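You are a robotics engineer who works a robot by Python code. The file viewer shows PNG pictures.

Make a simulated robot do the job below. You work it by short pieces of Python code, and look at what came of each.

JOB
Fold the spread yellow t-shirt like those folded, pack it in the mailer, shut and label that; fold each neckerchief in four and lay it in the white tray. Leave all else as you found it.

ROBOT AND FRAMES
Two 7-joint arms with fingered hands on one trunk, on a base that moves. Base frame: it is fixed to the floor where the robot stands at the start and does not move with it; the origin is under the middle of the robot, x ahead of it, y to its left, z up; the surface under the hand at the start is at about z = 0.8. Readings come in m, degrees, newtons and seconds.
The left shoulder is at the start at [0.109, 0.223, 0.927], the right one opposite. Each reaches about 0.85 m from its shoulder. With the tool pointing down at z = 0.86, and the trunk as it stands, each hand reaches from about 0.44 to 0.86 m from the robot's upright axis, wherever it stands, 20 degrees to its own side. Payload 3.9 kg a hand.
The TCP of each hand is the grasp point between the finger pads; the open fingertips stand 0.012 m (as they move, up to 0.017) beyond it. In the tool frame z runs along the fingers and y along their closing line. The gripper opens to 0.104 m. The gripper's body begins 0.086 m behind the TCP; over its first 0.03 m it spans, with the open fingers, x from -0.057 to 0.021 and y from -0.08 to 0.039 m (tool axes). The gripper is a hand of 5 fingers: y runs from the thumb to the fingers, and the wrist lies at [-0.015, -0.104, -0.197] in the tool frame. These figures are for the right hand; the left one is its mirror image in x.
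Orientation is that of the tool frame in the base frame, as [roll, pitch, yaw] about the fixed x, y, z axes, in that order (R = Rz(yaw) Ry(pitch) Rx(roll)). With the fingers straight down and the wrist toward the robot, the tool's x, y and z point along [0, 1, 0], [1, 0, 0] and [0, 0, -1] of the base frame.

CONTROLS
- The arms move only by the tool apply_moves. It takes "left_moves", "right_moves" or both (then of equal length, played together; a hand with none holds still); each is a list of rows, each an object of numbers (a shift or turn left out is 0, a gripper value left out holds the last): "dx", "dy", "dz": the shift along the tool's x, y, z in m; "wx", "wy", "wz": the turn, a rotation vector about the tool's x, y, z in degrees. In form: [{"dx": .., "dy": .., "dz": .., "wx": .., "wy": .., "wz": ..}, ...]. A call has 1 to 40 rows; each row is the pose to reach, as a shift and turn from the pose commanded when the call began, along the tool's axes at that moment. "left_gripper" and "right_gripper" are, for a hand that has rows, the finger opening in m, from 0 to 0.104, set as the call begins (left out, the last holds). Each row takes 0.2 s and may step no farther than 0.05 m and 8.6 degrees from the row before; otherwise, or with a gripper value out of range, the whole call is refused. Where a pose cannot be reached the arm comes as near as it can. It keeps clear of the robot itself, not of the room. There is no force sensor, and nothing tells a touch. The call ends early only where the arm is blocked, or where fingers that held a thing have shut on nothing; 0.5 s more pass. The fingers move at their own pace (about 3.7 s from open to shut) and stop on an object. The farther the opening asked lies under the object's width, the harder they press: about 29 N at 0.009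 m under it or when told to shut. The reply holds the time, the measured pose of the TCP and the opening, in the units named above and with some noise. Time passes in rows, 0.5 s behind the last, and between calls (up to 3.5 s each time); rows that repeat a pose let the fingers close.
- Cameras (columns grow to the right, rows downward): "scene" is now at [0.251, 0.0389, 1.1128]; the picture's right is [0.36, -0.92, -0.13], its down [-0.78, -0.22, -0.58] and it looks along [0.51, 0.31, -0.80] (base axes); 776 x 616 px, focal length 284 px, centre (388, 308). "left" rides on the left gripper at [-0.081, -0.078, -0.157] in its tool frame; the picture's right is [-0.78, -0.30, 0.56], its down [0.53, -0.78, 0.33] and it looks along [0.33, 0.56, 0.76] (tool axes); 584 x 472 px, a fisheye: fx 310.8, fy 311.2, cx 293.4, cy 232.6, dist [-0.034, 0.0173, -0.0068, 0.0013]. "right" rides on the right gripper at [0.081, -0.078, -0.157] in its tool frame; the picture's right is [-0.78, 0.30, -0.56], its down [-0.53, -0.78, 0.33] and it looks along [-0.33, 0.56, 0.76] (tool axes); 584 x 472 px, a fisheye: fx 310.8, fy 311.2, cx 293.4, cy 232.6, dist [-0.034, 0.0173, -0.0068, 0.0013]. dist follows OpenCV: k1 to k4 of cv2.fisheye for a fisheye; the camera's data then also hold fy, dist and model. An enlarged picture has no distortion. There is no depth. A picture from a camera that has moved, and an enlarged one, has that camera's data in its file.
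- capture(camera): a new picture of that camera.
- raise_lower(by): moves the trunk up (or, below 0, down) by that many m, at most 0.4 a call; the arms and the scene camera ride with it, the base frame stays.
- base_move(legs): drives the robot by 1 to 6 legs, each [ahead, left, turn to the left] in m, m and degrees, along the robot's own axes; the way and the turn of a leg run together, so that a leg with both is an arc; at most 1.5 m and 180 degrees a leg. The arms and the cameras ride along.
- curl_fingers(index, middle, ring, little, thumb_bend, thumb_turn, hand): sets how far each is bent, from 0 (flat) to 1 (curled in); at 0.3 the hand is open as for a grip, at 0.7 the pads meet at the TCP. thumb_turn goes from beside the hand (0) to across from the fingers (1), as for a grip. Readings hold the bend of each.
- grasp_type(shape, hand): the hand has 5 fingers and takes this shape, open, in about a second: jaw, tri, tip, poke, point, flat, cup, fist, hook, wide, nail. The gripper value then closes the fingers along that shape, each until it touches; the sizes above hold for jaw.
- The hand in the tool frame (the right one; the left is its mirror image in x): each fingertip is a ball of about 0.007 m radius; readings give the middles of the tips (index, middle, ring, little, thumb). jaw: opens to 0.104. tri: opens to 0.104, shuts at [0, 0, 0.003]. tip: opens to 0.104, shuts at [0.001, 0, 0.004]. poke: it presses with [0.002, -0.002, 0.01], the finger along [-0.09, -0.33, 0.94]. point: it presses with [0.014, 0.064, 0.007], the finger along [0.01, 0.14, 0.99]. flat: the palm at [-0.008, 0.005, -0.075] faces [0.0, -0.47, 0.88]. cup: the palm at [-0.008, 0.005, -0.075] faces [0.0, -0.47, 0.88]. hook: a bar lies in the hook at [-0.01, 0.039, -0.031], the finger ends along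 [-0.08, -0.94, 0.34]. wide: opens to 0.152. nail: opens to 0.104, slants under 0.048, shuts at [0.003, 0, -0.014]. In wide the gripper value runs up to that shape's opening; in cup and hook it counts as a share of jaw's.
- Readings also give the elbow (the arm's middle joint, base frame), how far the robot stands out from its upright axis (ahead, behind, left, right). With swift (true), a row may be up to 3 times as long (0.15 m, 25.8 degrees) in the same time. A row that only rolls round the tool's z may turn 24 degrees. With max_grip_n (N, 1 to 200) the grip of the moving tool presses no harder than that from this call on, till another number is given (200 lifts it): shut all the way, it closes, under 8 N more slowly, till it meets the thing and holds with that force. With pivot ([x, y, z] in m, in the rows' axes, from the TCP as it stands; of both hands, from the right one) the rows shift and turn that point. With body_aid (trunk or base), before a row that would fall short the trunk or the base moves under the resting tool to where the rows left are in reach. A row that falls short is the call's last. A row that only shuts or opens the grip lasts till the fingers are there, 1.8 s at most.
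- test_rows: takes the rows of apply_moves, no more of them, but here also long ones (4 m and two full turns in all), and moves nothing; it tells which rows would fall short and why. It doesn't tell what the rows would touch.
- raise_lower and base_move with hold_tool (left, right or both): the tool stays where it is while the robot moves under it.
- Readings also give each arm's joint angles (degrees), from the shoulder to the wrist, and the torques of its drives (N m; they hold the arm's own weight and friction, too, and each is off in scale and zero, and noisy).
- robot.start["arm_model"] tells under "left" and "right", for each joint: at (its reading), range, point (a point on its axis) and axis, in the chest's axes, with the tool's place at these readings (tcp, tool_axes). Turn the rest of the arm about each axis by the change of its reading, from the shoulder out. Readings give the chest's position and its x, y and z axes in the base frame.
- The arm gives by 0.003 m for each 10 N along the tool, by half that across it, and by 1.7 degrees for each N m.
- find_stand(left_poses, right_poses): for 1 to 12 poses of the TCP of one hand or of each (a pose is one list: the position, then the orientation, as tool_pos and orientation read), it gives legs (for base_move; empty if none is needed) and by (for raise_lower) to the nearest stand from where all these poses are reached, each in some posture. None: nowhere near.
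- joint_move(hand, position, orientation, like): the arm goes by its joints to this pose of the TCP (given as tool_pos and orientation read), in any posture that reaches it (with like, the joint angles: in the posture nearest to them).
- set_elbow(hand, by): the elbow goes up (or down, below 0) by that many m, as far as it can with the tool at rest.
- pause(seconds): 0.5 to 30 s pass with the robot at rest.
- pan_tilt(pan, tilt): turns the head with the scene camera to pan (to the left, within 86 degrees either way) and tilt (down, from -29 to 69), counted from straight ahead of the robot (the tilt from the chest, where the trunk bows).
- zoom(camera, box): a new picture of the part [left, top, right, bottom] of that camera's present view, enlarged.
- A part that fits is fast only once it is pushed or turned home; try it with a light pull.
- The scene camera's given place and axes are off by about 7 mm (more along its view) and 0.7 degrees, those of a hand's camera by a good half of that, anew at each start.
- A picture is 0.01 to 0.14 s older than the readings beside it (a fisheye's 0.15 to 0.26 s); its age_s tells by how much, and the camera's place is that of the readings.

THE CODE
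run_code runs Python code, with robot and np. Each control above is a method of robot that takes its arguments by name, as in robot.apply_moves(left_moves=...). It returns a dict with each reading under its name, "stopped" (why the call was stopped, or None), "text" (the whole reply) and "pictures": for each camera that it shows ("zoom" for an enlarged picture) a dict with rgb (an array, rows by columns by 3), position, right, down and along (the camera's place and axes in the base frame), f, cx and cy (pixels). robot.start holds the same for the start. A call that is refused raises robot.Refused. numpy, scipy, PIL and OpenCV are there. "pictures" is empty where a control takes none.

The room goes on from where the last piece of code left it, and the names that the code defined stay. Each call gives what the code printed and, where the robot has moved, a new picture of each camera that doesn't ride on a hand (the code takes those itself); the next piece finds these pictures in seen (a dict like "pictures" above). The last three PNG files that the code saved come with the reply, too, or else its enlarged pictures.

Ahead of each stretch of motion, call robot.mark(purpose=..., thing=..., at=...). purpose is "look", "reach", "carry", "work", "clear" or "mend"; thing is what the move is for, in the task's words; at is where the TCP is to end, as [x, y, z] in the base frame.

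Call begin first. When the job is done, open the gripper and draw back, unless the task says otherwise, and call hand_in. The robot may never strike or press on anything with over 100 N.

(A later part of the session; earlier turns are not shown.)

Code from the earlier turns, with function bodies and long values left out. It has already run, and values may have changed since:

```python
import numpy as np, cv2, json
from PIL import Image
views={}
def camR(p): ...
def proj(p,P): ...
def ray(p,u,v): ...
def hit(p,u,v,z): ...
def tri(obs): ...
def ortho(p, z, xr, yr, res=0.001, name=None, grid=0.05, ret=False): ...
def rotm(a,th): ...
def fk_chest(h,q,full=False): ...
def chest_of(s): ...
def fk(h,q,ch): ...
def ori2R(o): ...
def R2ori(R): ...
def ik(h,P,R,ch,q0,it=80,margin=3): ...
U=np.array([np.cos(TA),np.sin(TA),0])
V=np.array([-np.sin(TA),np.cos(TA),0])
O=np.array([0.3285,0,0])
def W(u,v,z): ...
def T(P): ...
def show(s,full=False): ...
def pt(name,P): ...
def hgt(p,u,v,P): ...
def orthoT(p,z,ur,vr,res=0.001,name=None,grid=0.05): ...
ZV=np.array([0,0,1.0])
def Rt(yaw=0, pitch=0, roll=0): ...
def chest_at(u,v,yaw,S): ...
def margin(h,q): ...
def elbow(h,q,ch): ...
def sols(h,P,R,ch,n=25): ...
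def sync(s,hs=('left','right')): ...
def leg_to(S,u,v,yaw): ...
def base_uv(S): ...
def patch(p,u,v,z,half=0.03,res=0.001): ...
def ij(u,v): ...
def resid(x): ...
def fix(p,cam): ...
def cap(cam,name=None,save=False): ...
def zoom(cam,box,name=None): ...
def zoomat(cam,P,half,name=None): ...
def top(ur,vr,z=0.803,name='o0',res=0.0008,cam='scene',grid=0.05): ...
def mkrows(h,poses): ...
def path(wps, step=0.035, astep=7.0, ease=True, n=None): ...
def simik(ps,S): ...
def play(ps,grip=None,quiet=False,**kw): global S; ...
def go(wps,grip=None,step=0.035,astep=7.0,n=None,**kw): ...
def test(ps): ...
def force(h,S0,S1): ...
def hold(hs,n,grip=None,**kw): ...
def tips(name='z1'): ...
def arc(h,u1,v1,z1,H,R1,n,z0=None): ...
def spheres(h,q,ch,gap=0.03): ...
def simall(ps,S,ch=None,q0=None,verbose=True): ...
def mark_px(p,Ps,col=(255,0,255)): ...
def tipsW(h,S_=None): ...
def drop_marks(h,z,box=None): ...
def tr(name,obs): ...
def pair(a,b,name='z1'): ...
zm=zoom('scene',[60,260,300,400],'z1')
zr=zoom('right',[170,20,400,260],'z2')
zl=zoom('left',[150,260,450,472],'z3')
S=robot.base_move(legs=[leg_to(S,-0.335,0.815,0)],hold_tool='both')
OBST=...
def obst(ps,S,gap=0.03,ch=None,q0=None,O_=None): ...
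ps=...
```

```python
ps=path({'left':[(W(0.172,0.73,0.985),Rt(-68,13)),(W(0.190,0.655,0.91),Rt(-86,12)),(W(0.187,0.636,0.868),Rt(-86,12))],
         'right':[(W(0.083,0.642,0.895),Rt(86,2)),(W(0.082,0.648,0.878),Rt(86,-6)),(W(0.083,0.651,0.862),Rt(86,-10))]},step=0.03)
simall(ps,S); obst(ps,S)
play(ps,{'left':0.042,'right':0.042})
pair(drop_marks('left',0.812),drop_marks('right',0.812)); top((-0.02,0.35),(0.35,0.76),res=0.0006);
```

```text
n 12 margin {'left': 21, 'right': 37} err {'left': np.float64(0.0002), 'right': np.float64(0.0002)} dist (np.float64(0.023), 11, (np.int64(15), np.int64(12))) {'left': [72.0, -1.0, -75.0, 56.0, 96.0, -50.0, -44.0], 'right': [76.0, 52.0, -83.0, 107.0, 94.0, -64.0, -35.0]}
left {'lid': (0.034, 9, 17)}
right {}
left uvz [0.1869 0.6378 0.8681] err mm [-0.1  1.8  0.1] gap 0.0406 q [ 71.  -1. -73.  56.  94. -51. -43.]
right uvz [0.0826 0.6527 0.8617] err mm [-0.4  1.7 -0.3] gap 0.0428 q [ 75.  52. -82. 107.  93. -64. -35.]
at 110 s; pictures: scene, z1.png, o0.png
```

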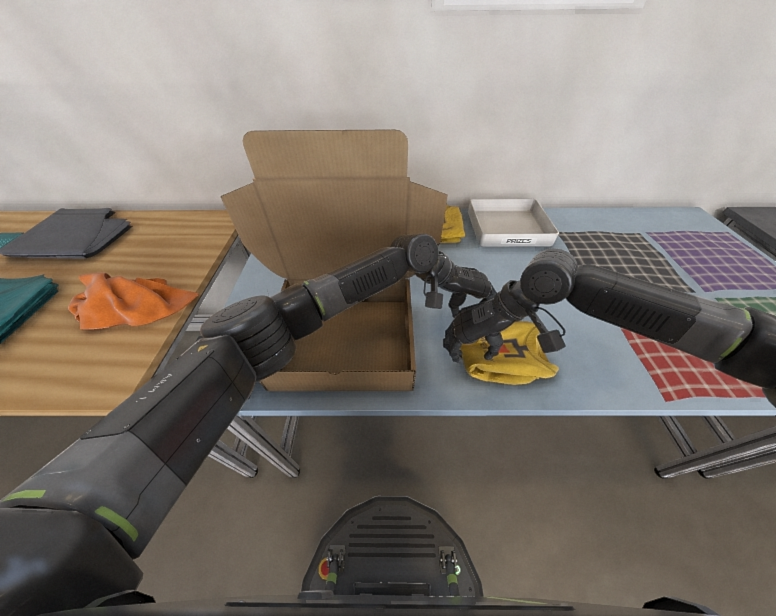

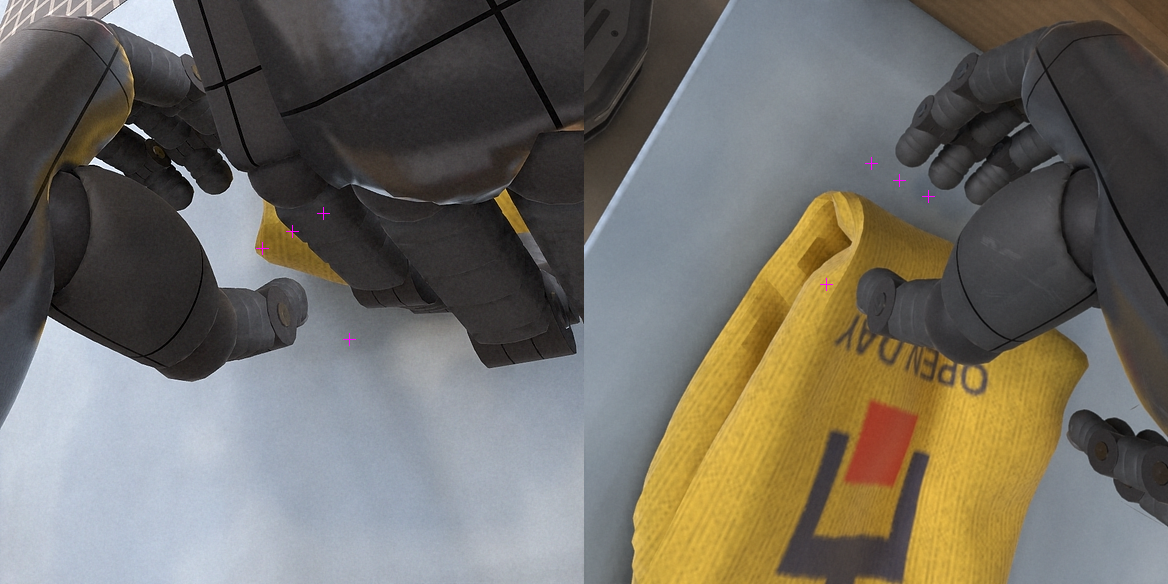

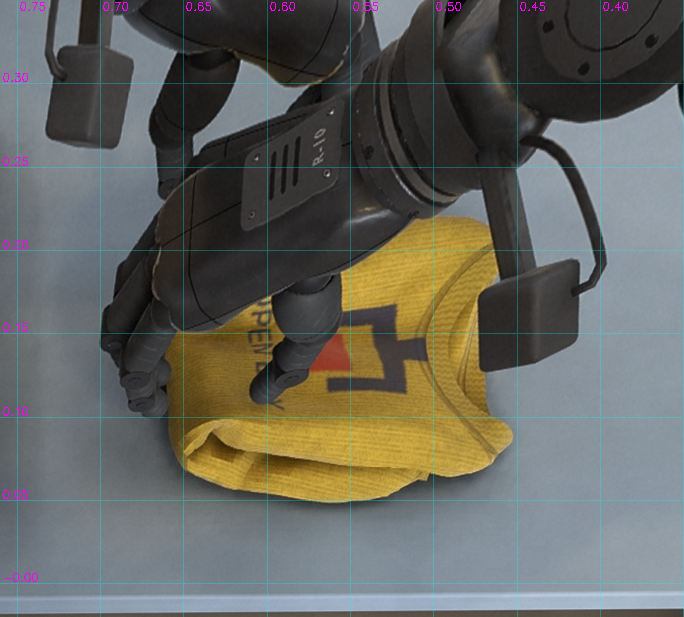

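```python
go({'left':[(W(0.189,0.631,0.8135),Rt(-86,12))],'right':[(W(0.088,0.647,0.8145),Rt(86,-11))]},step=0.016)
z_a=zoom('right',[130,160,410,440])
hold(['left','right'],2,{'left':0.0,'right':0.0})
pair(z_a,zoom('right',[130,160,410,440])); zoom('left',[180,170,440,430],'z2'); zoom('scene',[430,290,570,400],'z3'); show(S,True)
```

```text
left uvz [0.1891 0.6332 0.8182] err mm [0.1 2.2 4.7] gap 0.0412 q [ 72.  -4. -84.  48. 107. -44. -52.]
right uvz [0.088  0.6502 0.8166] err mm [0.  3.2 2.1] gap 0.0415 q [ 72.  50. -86. 103.  90. -60. -38.]
left uvz [0.1885 0.6322 0.8172] err mm [-0.5  1.2  3.7] gap 0.0 q [ 72.  -4. -84.  48. 107. -44. -52.]
right uvz [0.0889 0.6497 0.8165] err mm [0.9 2.7 2. ] gap 0.0 q [ 72.  50. -86. 103.  90. -60. -38.]
t 114.3 stopped None []
left uvz [0.1885 0.6322 0.8172] ori [167.8, -0.1, 12.5] gap 0.0 q [71.7, -3.6, -84.1, 48.2, 106.7, -43.7, -52.5]
   bend [0.67, 0.7, 0.72, 0.72, 0.72, 1.0] tips [[-0.0087, 0.0111, 0.0031], [0.0128, 0.0032, 0.0064], [0.0284, -0.0004, 0.0003], [0.0418, 0.0019, -0.0124], [-0.0005, -0.0063, 0.0019]] tq [13.99, -1.16, 3.24, 0.81, -0.12, 0.2, -0.11]
right uvz [0.0889 0.6497 0.8165] ori [-169.0, 0.3, -175.5] gap 0.0 q [72.5, 50.2, -85.9, 102.7, 90.2, -60.1, -38.1]
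   bend [0.7, 0.71, 0.71, 0.72, 0.64, 1.0] tips [[0.006, 0.0031, 0.0039], [-0.0092, 0.0031, 0.0053], [-0.028, 0.0016, 0.0011], [-0.0419, 0.0009, -0.0121], [-0.0004, -0.0162, 0.0035]] tq [9.85, 0.22, 4.03, 1.72, 0.15, 0.17, 0.0]
base [-0.12, 0.7611, 8.6] chest [-0.135, 0.7578, 1.1593] [0.9876, 0.1481, -0.0517] travel [-0.274, 0.117] head [0.1, 45.0]
at 114 s; pictures: scene, z1.png, z2.png, z3.png
```

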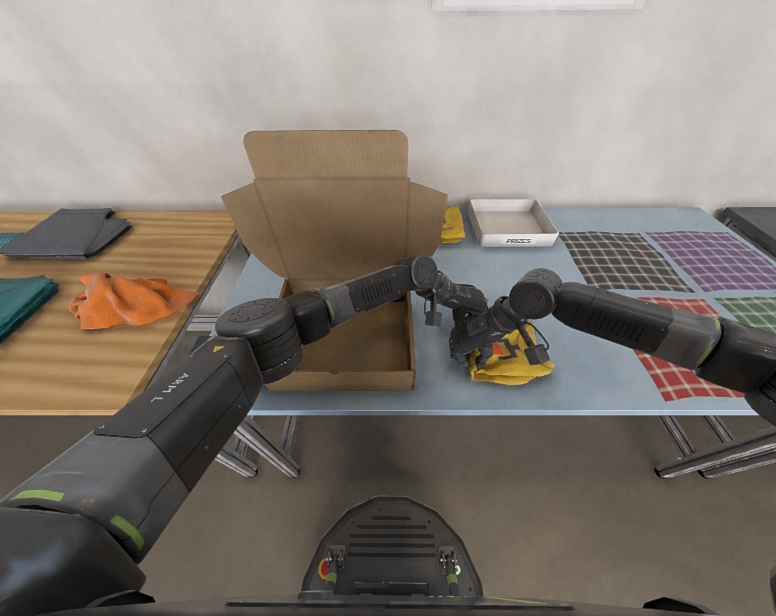

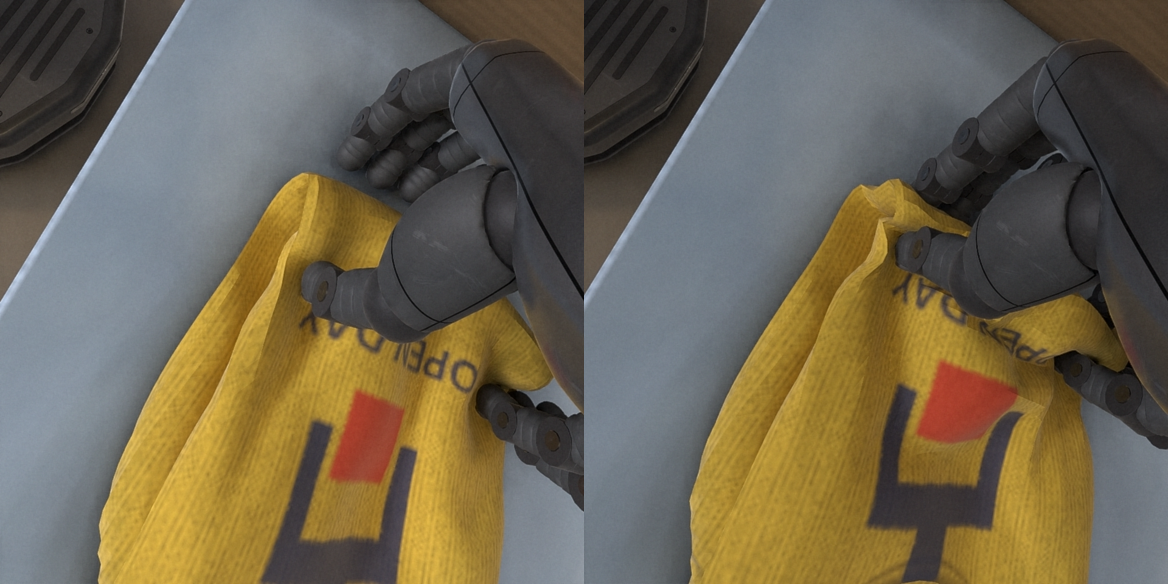

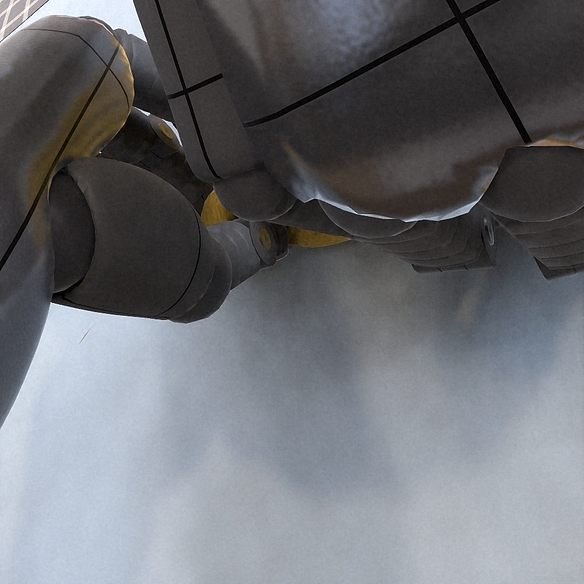

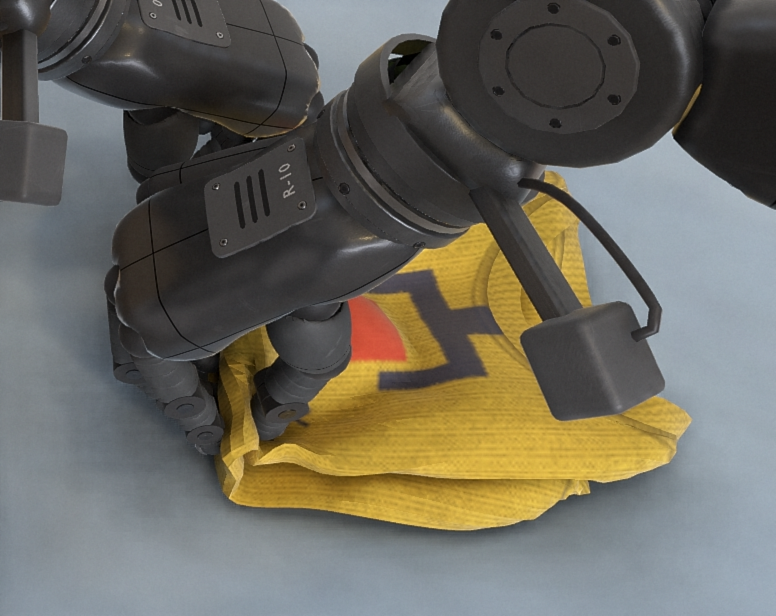

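```python
robot.mark(purpose="carry", thing="folded yellow t-shirt", at=W(0.197,0.99,0.826).tolist())
wl=[(W(0.189,0.625,0.90),Rt(-86,9)),(W(0.191,0.655,1.04),Rt(-86,4)),(W(0.194,0.74,1.095),Rt(-86,2)),(W(0.196,0.822,1.09),Rt(-86,2))]
wr=[(W(0.087,0.640,0.90),Rt(86,-8)),(W(0.088,0.668,1.04),Rt(86,-3)),(W(0.091,0.752,1.095),Rt(86,-1)),(W(0.093,0.832,1.09),Rt(86,0))]
ps=path({'left':wl,'right':wr},step=0.026); simall(ps,S); obst(ps,S,0.0)
r_=robot.test_rows(**{h+'_moves':mkrows(h,pp) for h,pp in ps.items()}); print(r_['text'][:200])
if r_['text'].startswith('every'):
    play(ps); pair(cap('left'),cap('right')); zoom('scene',[280,170,480,400],'z2')
```

```text
n 17 margin {'left': 19, 'right': 37} err {'left': np.float64(0.0002), 'right': np.float64(0.0002)} dist (np.float64(0.018), 0, (np.int64(15), np.int64(12))) {'left': [100.0, 22.0, -78.0, 71.0, 115.0, -74.0, -37.0], 'right': [99.0, 27.0, -75.0, 96.0, 107.0, -72.0, -15.0]}
left {'lid': (0.029, 16, 11)}
right {}
every row is in reach
left fingertips at the last pose, as now bent (base frame): [[0.395, 0.831, 1.086], [0.415, 0.843, 1.084], [0.429, 0.849, 1.089], [0.443, 0.851, 1.102], [0.399, 0.849, 1.088]]
ri
left uvz [0.1953 0.8239 1.0898] err mm [-0.7  1.9 -0.2] gap 0.0 q [100.  22. -77.  71. 113. -74. -36.]
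right uvz [0.0932 0.835  1.0899] err mm [ 0.2  3.  -0.1] gap 0.0 q [ 98.  27. -73.  97. 106. -72. -14.]
at 120 s; pictures: scene, z1.png, z2.png
```

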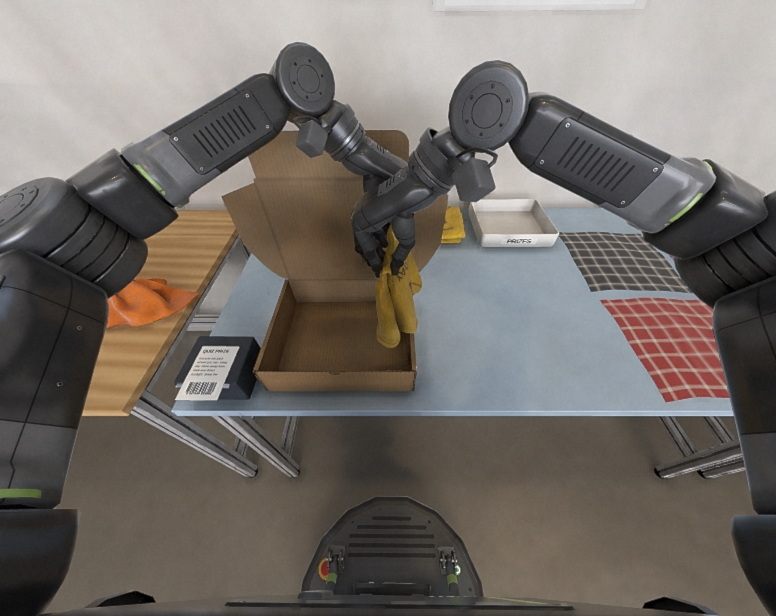

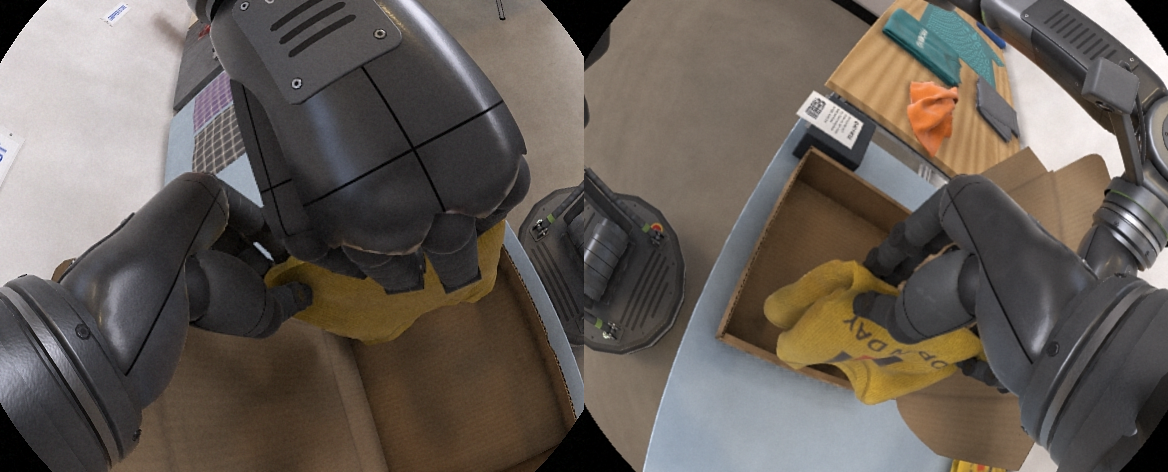

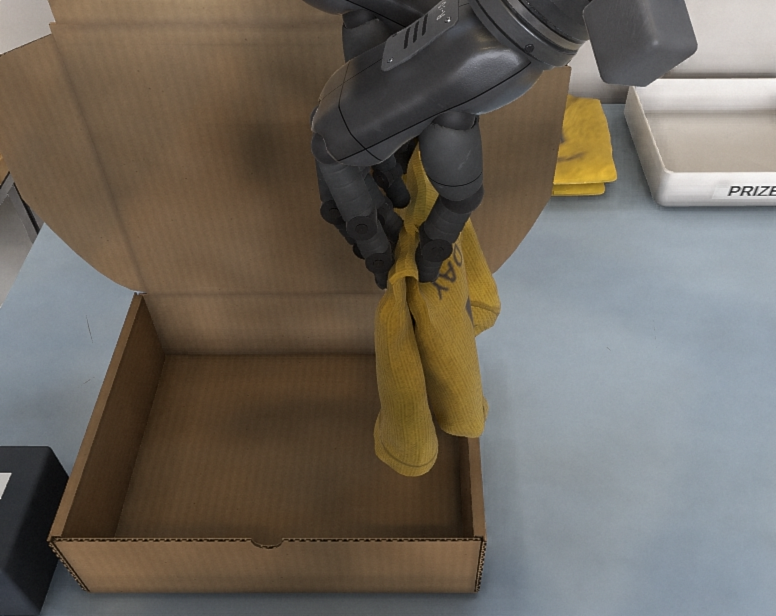

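```python
pts=[(0.852,1.075,2,0),(0.858,1.03,2,0),(0.848,0.98,1,0),(0.875,0.945,0,0),(0.945,0.895,-3,1),(1.003,0.832,-5,2)]
wl=[(W(0.197,v,z),Rt(-86,a)) for v,z,a,b in pts]; wr=[(W(0.094,v+0.008,z),Rt(86,b)) for v,z,a,b in pts]
ps=path({'left':wl,'right':wr},step=0.02); simall(ps,S); obst(ps,S,0.0)
def ok(ps):
    k=int(np.ceil(len(next(iter(ps.values())))/39))
    t=robot.test_rows(**{h+'_moves':mkrows(h,pp[::-1][::k][::-1]) for h,pp in ps.items()})['text']
    if not t.startswith('every'): print(t[:700])
    return t.startswith('every')
if ok(ps):
    play(ps); pair(cap('left'),cap('right')); zoom('scene',[240,250,440,400],'z2')
```

```text
n 19 margin {'left': 40, 'right': 23} err {'left': np.float64(0.0003), 'right': np.float64(0.0002)} dist (np.float64(0.02), 18, (np.int64(15), np.int64(12))) {'left': [76.0, 40.0, -84.0, 73.0, 107.0, -64.0, -62.0], 'right': [75.0, 0.0, -90.0, 74.0, 82.0, -47.0, -15.0]}
left {'wallL': (0.015, 18, 6), 'lid': (0.023, 15, 17)}
right {'wallL': (0.031, 18, 7), 'wallF': (0.035, 18, 6)}
left uvz [0.197  1.0049 0.8324] err mm [0.  1.9 0.4] gap 0.0 q [ 77.  40. -84.  74. 107. -64. -61.]
right uvz [0.0949 1.0132 0.8312] err mm [ 0.9  2.2 -0.8] gap 0.0 q [ 75.   0. -90.  75.  82. -47. -14.]
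at 126 s; pictures: scene, z1.png, z2.png
```

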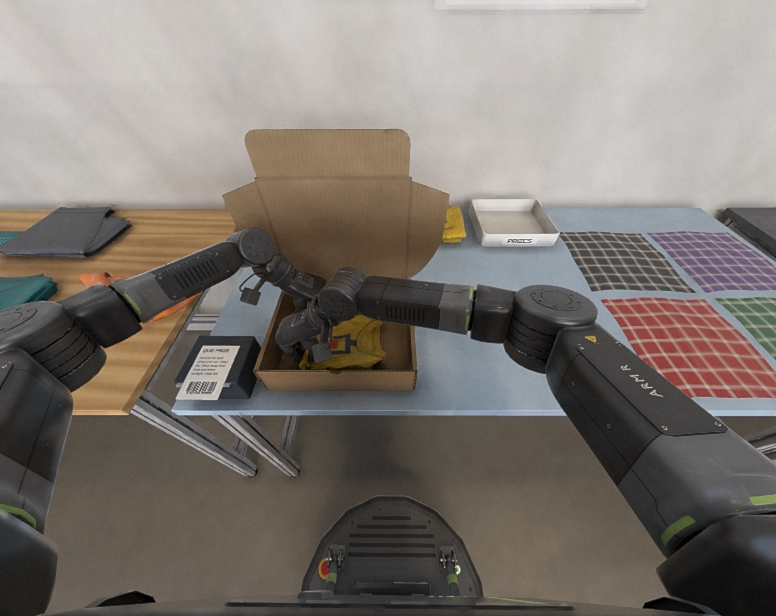

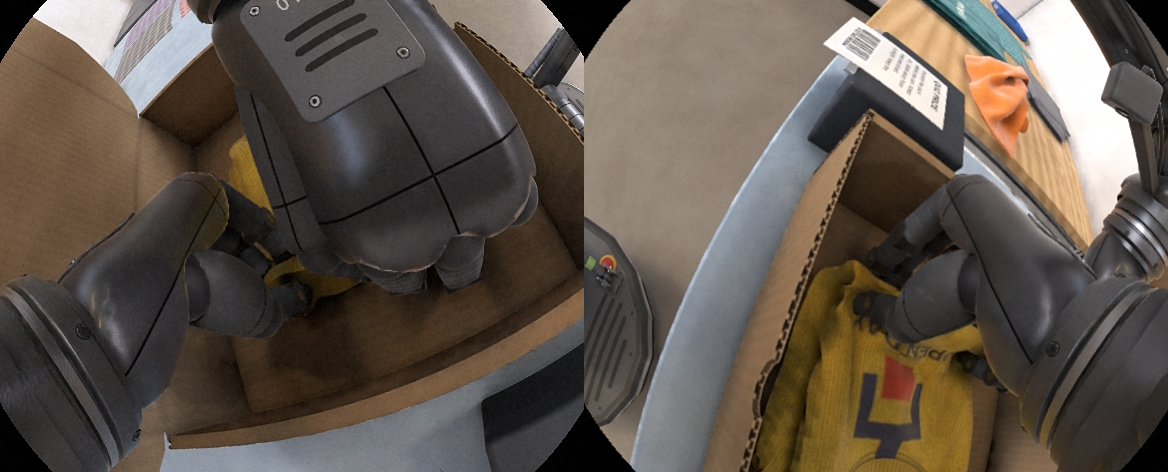

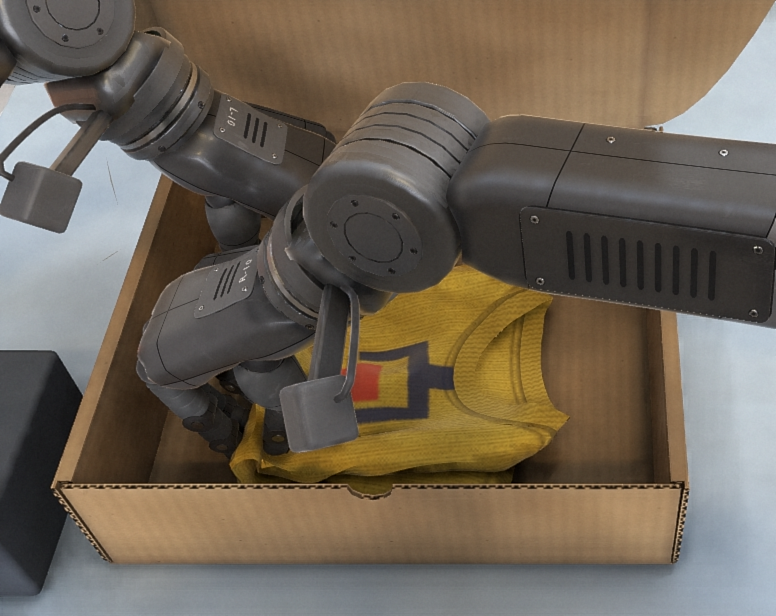

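```python
p=zoom('right',[150,230,400,472],'z1')
orthoT(cap('right'),0.812,(0.02,0.28),(0.77,1.09),0.0005,'o0',0.02);
```

```text
at 126 s; pictures: z1.png, o0.png
```

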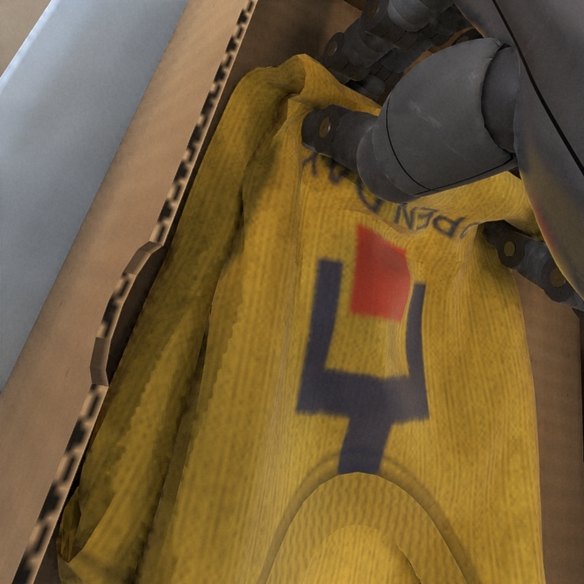

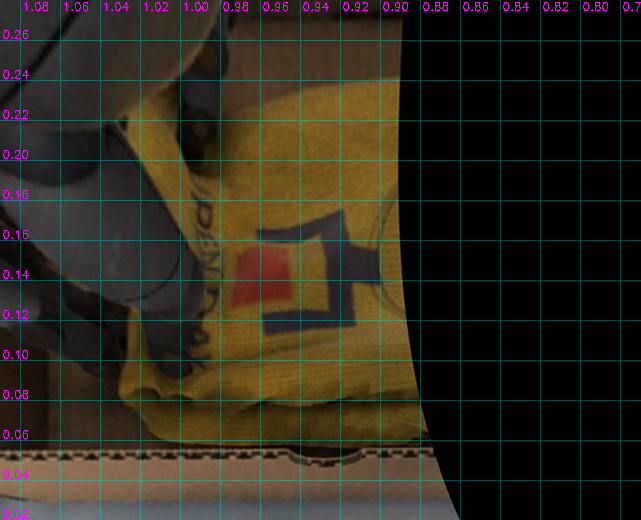

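```python
robot.mark(purpose="clear", thing="folded yellow t-shirt", at=W(0.17,1.06,0.97).tolist())
go({'left':[(W(0.197,1.002,0.830),Rt(-86,-5))],'right':[(W(0.094,1.017,0.828),Rt(86,2))]},grip={'left':0.026,'right':0.03},n=4)
ps=path({'left':[(W(0.197,1.010,0.86),Rt(-86,-5)),(W(0.195,1.03,0.91),Rt(-84,0)),(W(0.17,1.08,0.97),Rt(-72,8))],
         'right':[(W(0.094,1.026,0.850),Rt(86,4)),(W(0.094,1.0,0.90),Rt(84,5)),(W(0.11,0.90,0.96),Rt(75,8))]},step=0.025)
simall(ps,S); obst(ps,S,0.028)
if ok(ps):
    play(ps); pair(cap('left'),cap('right')); zoom('scene',[240,250,440,400],'z2')
```

```text
left uvz [0.1967 1.0037 0.8303] err mm [-0.3  1.7  0.3] gap 0.0267 q [ 76.  40. -84.  74. 107. -64. -61.]
right uvz [0.0945 1.0184 0.8277] err mm [ 0.5  1.4 -0.3] gap 0.0307 q [ 75.  -0. -90.  74.  82. -47. -15.]
n 10 margin {'left': 45, 'right': 22} err {'left': np.float64(0.0001), 'right': np.float64(0.0003)} dist (np.float64(0.019), 0, (np.int64(15), np.int64(12))) {'left': [81.0, 61.0, -75.0, 88.0, 119.0, -65.0, -53.0], 'right': [85.0, 24.0, -82.0, 100.0, 82.0, -51.0, 1.0]}
left {'wallL': (0.02, 0, 6), 'lid': (0.023, 0, 17)}
right {'wallL': (0.011, 1, 7), 'wallF': (0.036, 0, 6), 'disp': (0.037, 0, 7)}
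left uvz [0.1698 1.0821 0.9697] err mm [-0.2  2.1 -0.3] gap 0.0254 q [ 82.  62. -75.  88. 119. -65. -53.]
right uvz [0.1101 0.9019 0.9599] err mm [ 0.1  1.9 -0.1] gap 0.0304 q [ 85.  24. -83. 100.  83. -50.   1.]
at 130 s; pictures: scene, z1.png, z2.png
```

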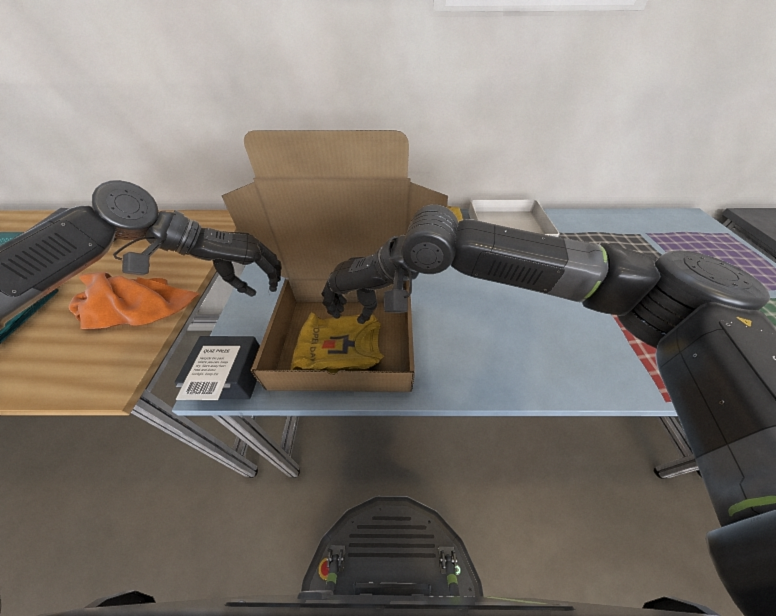

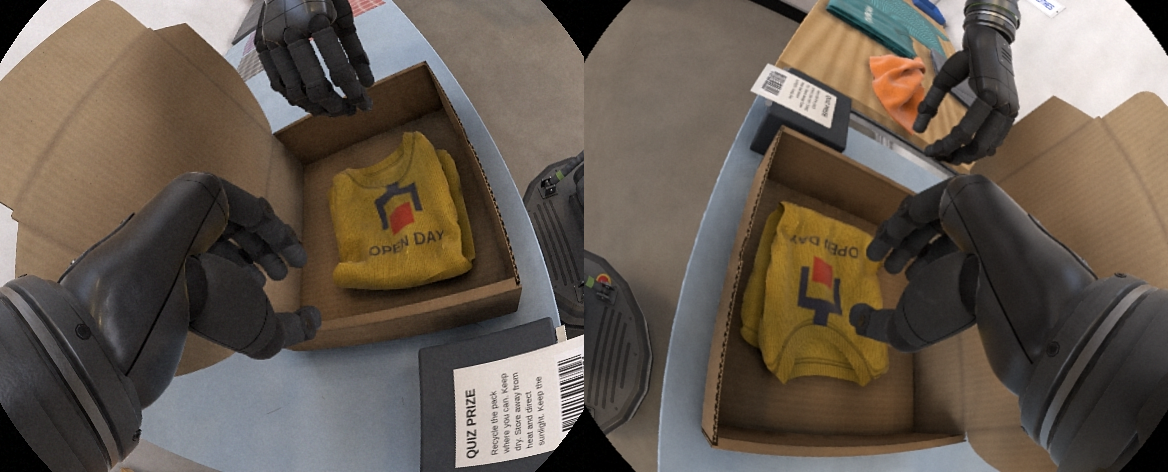

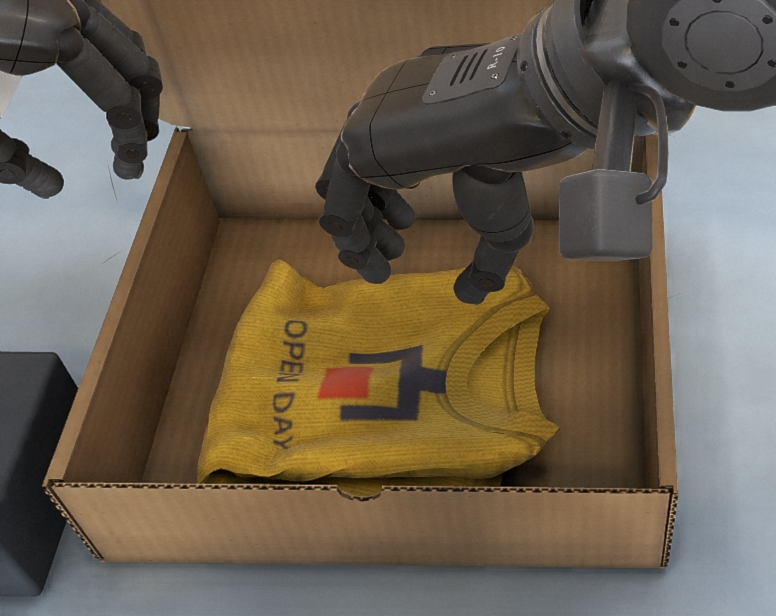

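```python
zc=views['z2']; za=zoom('left',[310,110,500,300],'z1'); zb=zoom('right',[130,185,340,395],'z3')
print('FR',T(hit(zc,676,490,0.884)),'FL',T(hit(zc,46,483,0.884)))
```

```text
FR [0.03314333 0.78033497 0.884     ] FL [0.03447203 1.08753837 0.884     ]
at 130 s; pictures: z1.png, z3.png
```

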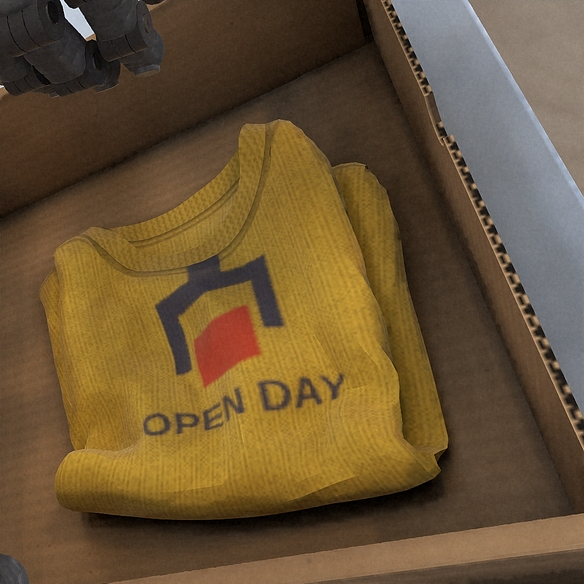

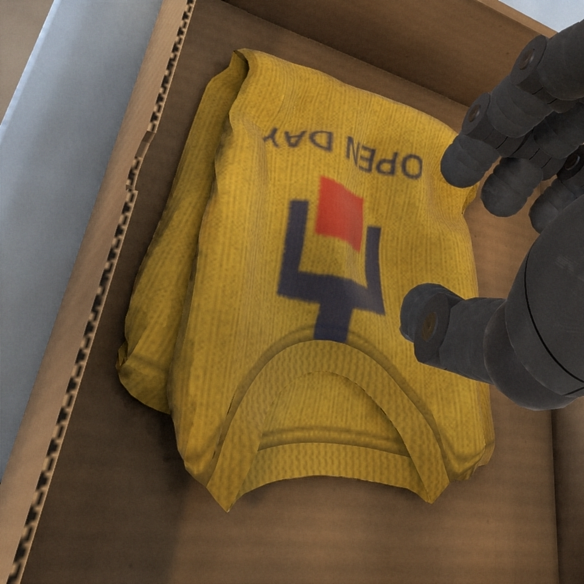

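```python
tr('red c',[(za,228,346),(zb,340,213),(zc,344,383)])
tr('O',[(za,157,424),(zb,411,166),(zc,296,328)])
tr('Y',[(za,333,385),(zb,274,136),(zc,282,440)])
tr('far corner',[(za,62,462),(zc,277,261)])
tr('near fold',[(za,437,462),(zb,237,50),(zc,205,474)])
tr('collar near',[(za,248,124),(zb,228,512),(zc,559,429)])
tr('collar far',[(za,92,229),(zb,432,502),(zc,549,310)])
tr('hem near',[(za,365,168),(zb,118,370)])
tr('neck',[(za,202,265),(zb,330,340),(zc,446,381)])
orthoT(zb,0.82,(0.02,0.28),(0.8,1.06),0.0005,'o0',0.02);
```

```text
red c [0.131  0.9647 0.8281] [0.0014 0.0013 0.0006]
O [0.1648 0.9979 0.8355] [0.001  0.0004 0.0006]
Y [0.0944 0.9953 0.8246] [0.0013 0.0008 0.0006]
far corner [0.2036 1.0133 0.8518] [0.0005 0.0005]
near fold [0.0696 1.0346 0.8251] [0.0028 0.0007 0.0032]
collar near [0.1004 0.8389 0.83  ] [0.0015 0.0017 0.0004]
collar far [0.1978 0.8477 0.8141] [0.0008 0.0016 0.0008]
hem near [0.057  0.8833 0.8139] [0.0002 0.0002]
neck [0.1382 0.9075 0.8194] [0.0014 0.0006 0.0009]
at 130 s; pictures: o0.png
```

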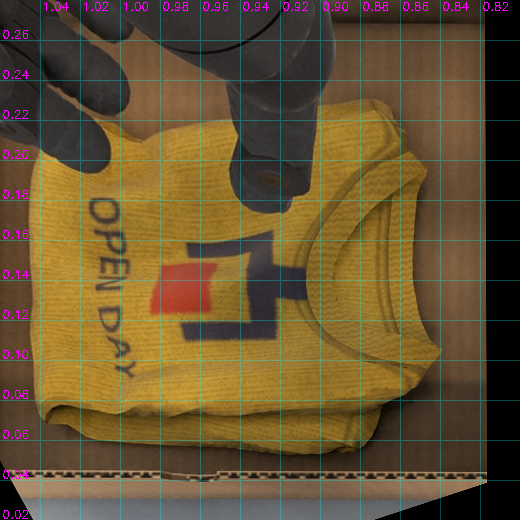

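```python
pl=cap('left'); pr=cap('right'); zs=zoom('scene',[205,115,465,310],'z1')
def vplane(p,u0,vr,zr,res=0.0006,name=None,grid=0.02):
    zs_=np.arange(zr[1],zr[0],-res); vs=np.arange(vr[1],vr[0],-res); Z,B=np.meshgrid(zs_,vs,indexing='ij')
    P=O+u0*U+B[...,None]*V+Z[...,None]*ZV; uv=proj(p,P).astype(np.float32)
    im=cv2.remap(np.ascontiguousarray(p['rgb']),uv[...,0],uv[...,1],cv2.INTER_CUBIC); ov=im.copy()
    gz=np.arange(np.ceil(zr[0]/grid)*grid,zr[1],grid); gv=np.arange(np.ceil(vr[0]/grid)*grid,vr[1],grid)
    for x in gz: i=int(round((zr[1]-x)/res)); cv2.line(ov,(0,i),(im.shape[1],i),(0,255,255),1)
    for y in gv: j=int(round((vr[1]-y)/res)); cv2.line(ov,(j,0),(j,im.shape[0]),(0,255,255),1)
    im=cv2.addWeighted(im,0.8,ov,0.2,0)
    for x in gz: i=int(round((zr[1]-x)/res)); cv2.putText(im,f'{x:.2f}',(2,i-2),0,0.35,(255,0,255),1)
    for y in gv: j=int(round((vr[1]-y)/res)); cv2.putText(im,f'{y:.2f}',(j+1,10),0,0.33,(255,0,255),1)
    if name: Image.fromarray(im).save(name+'.png')
vplane(zs,0.288,(0.68,1.2),(0.85,1.24),name='o0'); vplane(pl,0.288,(0.68,1.2),(0.85,1.24),name='o1')
```

```text
at 130 s; pictures: z1.png, o0.png, o1.png
```

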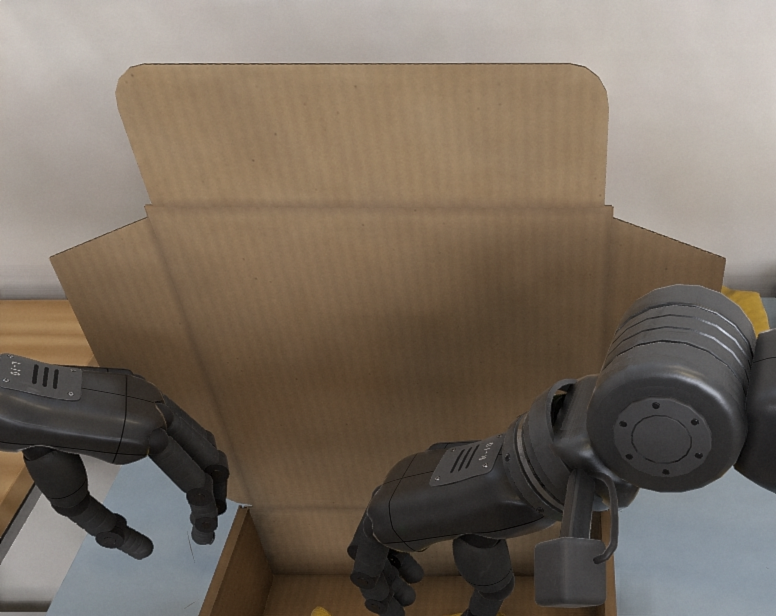

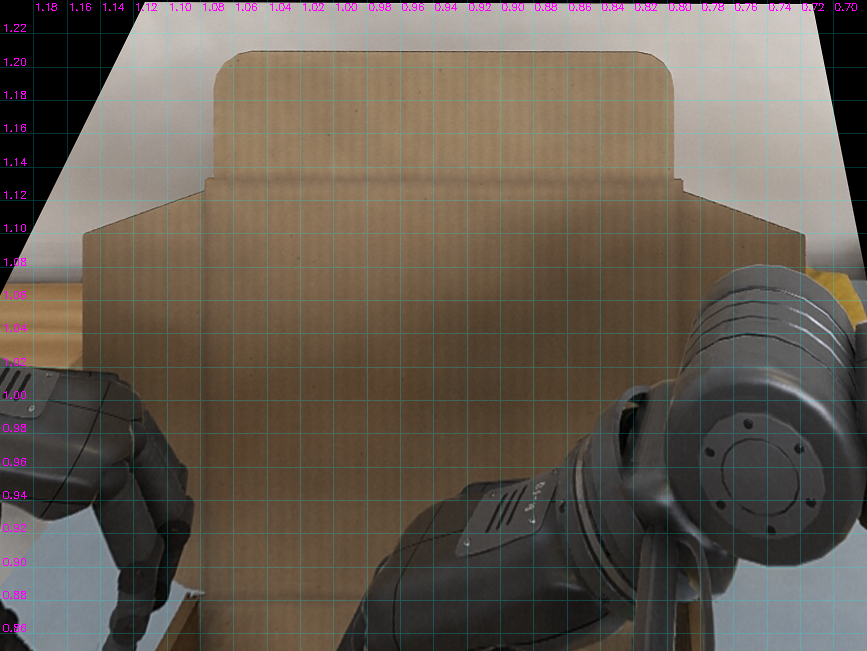

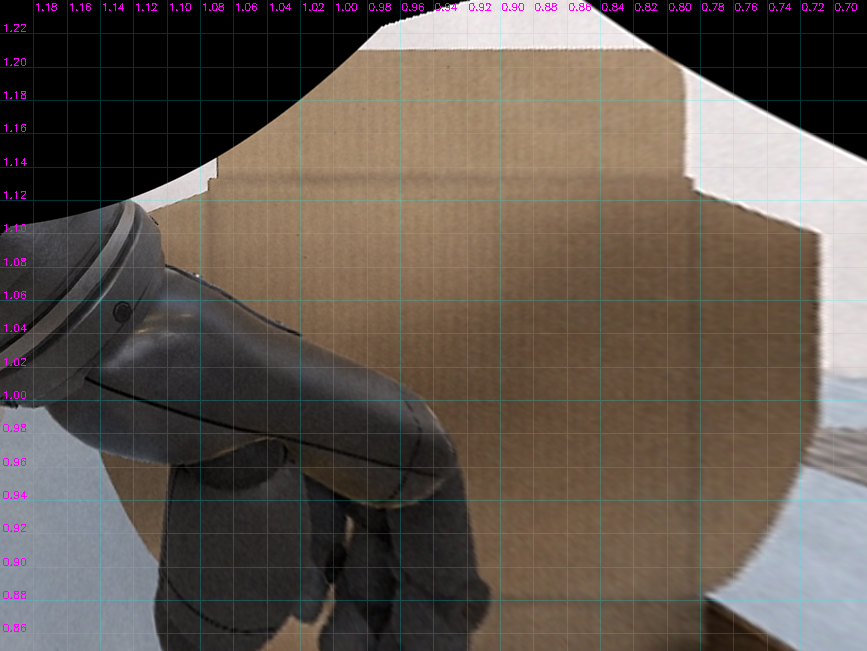

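```python
OBST={'wallR':((0.034,0.288),(0.780,0.789),(0.8,0.884)),'wallL':((0.034,0.288),(1.079,1.088),(0.8,0.884)),'wallF':((0.034,0.038),(0.78,1.088),(0.8,0.884)),
      'lid':((0.284,0.288),(0.718,1.15),(0.8,1.13)),'tuck':((0.284,0.288),(0.796,1.072),(1.13,1.209)),'disp':((-0.03,0.13),(1.10,1.22),(0.8,0.885)),'table':((-0.012,0.75),(-0.36,1.25),(0.77,0.8))}
VT=0.865
def tuckpose(phi,pitch,r=0.061):
    a=np.radians(phi); R=Rt(0,pitch); P=W(0.286-r*np.sin(a),VT,1.132+r*np.cos(a))
    return (P-0.0035*R[:,2],R)
Pg,Rg=tuckpose(0,15)
psA=path({'right':[(W(0.13,0.86,1.08),Rt(42,12)),(W(0.19,0.862,1.205),Rt(10,15)),(W(0.272,VT,1.245),Rt(0,15)),(Pg,Rg)],
          'left':[(W(0.178,1.035,0.94),Rt(-80,-2)),(W(0.184,1.003,0.885),Rt(-86,-13)),(W(0.185,1.004,0.845),Rt(-86,-15)),(W(0.185,1.017,0.824),Rt(-86,-15))]},step=0.035)
q=simall(psA,S); obst(psA,S,0.04)
psB={'right':[tuckpose(p,15+p*90/125) for p in np.linspace(0,125,17)[1:]]}
simall(psB,S,q0=q); obst(psB,S,0.003,q0=q); print(ok(psA))
```

```text
n 15 margin {'right': 26, 'left': 45} err {'right': np.float64(0.0), 'left': np.float64(0.0003)} dist (np.float64(0.119), 4, (np.int64(10), np.int64(0))) {'right': [113.0, 4.0, -82.0, 67.0, 59.0, -82.0, 63.0], 'left': [79.0, 39.0, -89.0, 77.0, 99.0, -66.0, -53.0]}
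right {'tuck': (0.013, 14, 3)}
left {'wallL': (0.016, 14, 6), 'lid': (0.033, 14, 17), 'tuck': (0.039, 9, 17), 'table': (0.006, 14, 0)}
n 16 margin {'right': 3} err {'right': np.float64(0.0)} dist (np.float64(0.045), 14, (np.int64(15), np.int64(15))) {'right': [87.0, 2.0, -123.0, 82.0, -51.0, -112.0, 117.0]}
right {'wallR': (0.031, 15, 17), 'wallF': (0.013, 15, 17), 'lid': (0.038, 15, 4), 'tuck': (-0.008, 0, 0)}
True
at 130 s; pictures: scene
```

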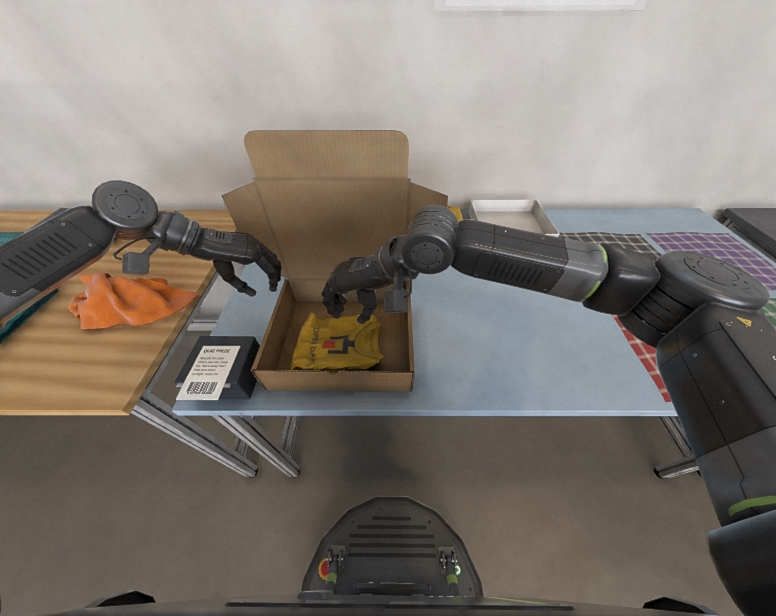

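```python
robot.mark(purpose="reach", thing="mailer's tuck flap", at=Pg.tolist())
play(psA,{'left':0.004,'right':0.04})
show(S,True); pair(zoom('left',[180,170,440,430]),cap('right'))
```

```text
right uvz [0.285  0.8666 1.1965] err mm [-0.   1.6  0.1] gap 0.0387 q [113.   4. -82.  67.  58. -83.  63.]
left uvz [0.1849 1.0176 0.8255] err mm [-0.1  0.6  1.5] gap 0.004 q [ 80.  40. -90.  77. 100. -66. -53.]
t 133.8 stopped None []
left uvz [0.1849 1.0176 0.8255] ori [-165.1, 0.1, 12.4] gap 0.004 q [80.0, 39.7, -89.6, 77.4, 99.7, -66.1, -53.0]
   bend [0.68, 0.69, 0.68, 0.68, 0.68, 1.0] tips [[-0.0065, 0.0089, 0.004], [0.0108, 0.0088, 0.004], [0.0272, 0.0095, 0.001], [0.043, 0.0116, -0.0119], [0.0, -0.0102, 0.0034]] tq [14.23, 2.0, 5.46, 0.24, 0.16, 0.09, -0.02]
right uvz [0.285  0.8666 1.1965] ori [165.0, 0.4, 98.5] gap 0.0387 q [113.1, 4.1, -82.1, 67.2, 58.4, -82.6, 62.8]
   bend [0.55, 0.55, 0.55, 0.55, 0.55, 1.0] tips [[0.0059, 0.0268, 0.0038], [-0.0108, 0.0271, 0.0043], [-0.0266, 0.0268, 0.0001], [-0.0434, 0.0289, -0.0121], [0.0003, -0.028, 0.0028]] tq [15.66, -0.85, 4.65, -1.22, -1.07, 0.45, 0.04]
base [-0.12, 0.7611, 8.6] chest [-0.1339, 0.7604, 1.1592] [0.9876, 0.1478, -0.0531] travel [-0.274, 0.117] head [0.1, 45.0]
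at 134 s; pictures: scene, z1.png
```

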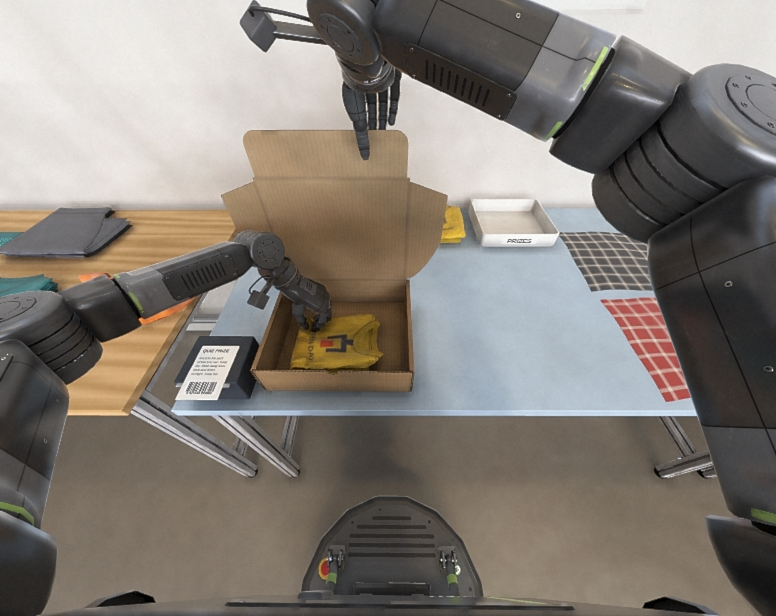

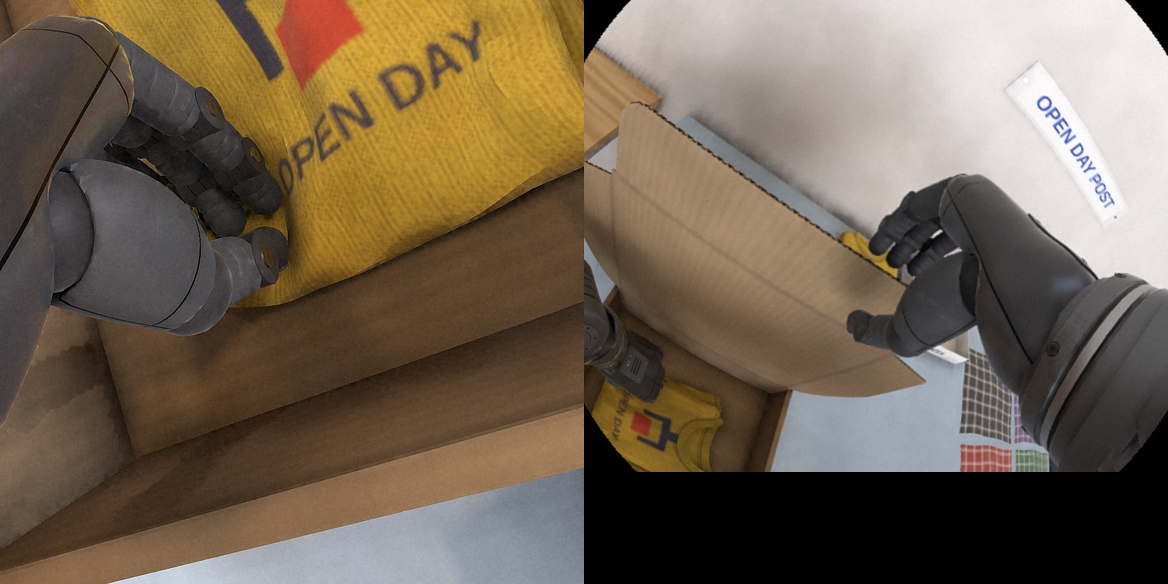

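```python
robot.mark(purpose="work", thing="mailer's tuck flap", at=tuckpose(118,92,0.058)[0].tolist())
play({'right':[tuckpose(0,15,0.058)]*2},{'right':0.0},max_grip_n=8)
hold(['right'],1)
show(S,True)
phis=np.linspace(0,118,17)[1:]
psB={'right':[tuckpose(p,15+p*77/118,0.058) for p in phis]}
simall(psB,S); obst(psB,S,0.003); 
if ok(psB):
    play({'right':psB['right'][:8]}); show(S,True); cap('right','z1',True); zoom('scene',[205,115,465,310],'z2')
```

```text
right uvz [0.2853 0.8673 1.1933] err mm [ 0.2  2.3 -0.1] gap 0.0205 q [113.   4. -82.  68.  58. -82.  63.]
right uvz [0.2851 0.8672 1.1937] err mm [0.1 2.2 0.3] gap 0.0015 q [113.   4. -82.  68.  58. -82.  63.]
t 135.5 stopped None []
left uvz [0.1849 1.0184 0.825 ] ori [-165.1, 0.2, 12.4] gap 0.0047 q [80.0, 39.7, -89.5, 77.3, 99.7, -66.1, -53.1]
   bend [0.68, 0.69, 0.68, 0.68, 0.68, 1.0] tips [[-0.0065, 0.0089, 0.004], [0.0108, 0.0088, 0.004], [0.0272, 0.0095, 0.001], [0.043, 0.0116, -0.0119], [0.0, -0.0102, 0.0034]] tq [14.39, 1.38, 5.47, 0.39, 0.13, 0.06, 0.04]
right uvz [0.2851 0.8672 1.1937] ori [165.0, 0.4, 98.6] gap 0.0015 q [112.8, 4.2, -82.2, 67.5, 58.2, -82.5, 62.9]
   bend [0.7, 0.7, 0.7, 0.7, 0.68, 1.0] tips [[0.0057, 0.0081, 0.004], [-0.0113, 0.0057, 0.0043], [-0.0283, 0.0062, 0.0013], [-0.0416, 0.0098, -0.012], [-0.0009, -0.0103, 0.0026]] tq [15.1, -0.69, 4.28, -0.63, -1.04, 0.4, 0.11]
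base [-0.12, 0.7611, 8.6] chest [-0.1341, 0.7607, 1.1591] [0.9876, 0.148, -0.0531] travel [-0.274, 0.117] head [0.1, 45.0]
n 16 margin {'right': 3} err {'right': np.float64(0.0001)} dist (np.float64(0.049), 15, (np.int64(15), np.int64(15))) {'right': [97.0, 1.0, -126.0, 94.0, -31.0, -112.0, 119.0]}
right {'lid': (0.041, 15, 4), 'tuck': (-0.008, 0, 0)}
right uvz [0.2305 0.8678 1.1719] err mm [-2.9  2.8  7.9] gap 0.0028 q [110.  11. -99. 106.  14. -92.  99.]
t 137.8 stopped None []
left uvz [0.1839 1.0184 0.8248] ori [-165.0, 0.2, 12.4] gap 0.0028 q [79.9, 39.5, -89.6, 76.9, 99.7, -66.2, -53.2]
   bend [0.7, 0.7, 0.71, 0.71, 0.71, 1.0] tips [[-0.006, 0.0078, 0.0031], [0.011, 0.0066, 0.0043], [0.0273, 0.0042, 0.0], [0.0434, 0.0051, -0.0122], [-0.0002, -0.0065, 0.0018]] tq [15.37, 1.59, 6.02, 1.05, 0.33, 0.23, 0.06]
right uvz [0.2305 0.8678 1.1719] ori [126.0, 0.2, 98.7] gap 0.0028 q [109.8, 11.4, -98.7, 106.4, 13.9, -92.5, 99.3]
   bend [0.7, 0.69, 0.68, 0.69, 0.68, 1.0] tips [[0.0071, 0.0075, 0.0044], [-0.012, 0.0083, 0.0052], [-0.0281, 0.0077, 0.0009], [-0.0431, 0.0107, -0.0123], [0.0001, -0.0057, 0.0015]] tq [6.92, -1.65, 1.02, -0.76, 1.3, 0.08, 0.09]
base [-0.12, 0.7611, 8.6] chest [-0.1357, 0.7601, 1.159] [0.9876, 0.148, -0.0515] travel [-0.274, 0.117] head [0.1, 45.0]
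at 138 s; pictures: scene, z1.png, z2.png
```

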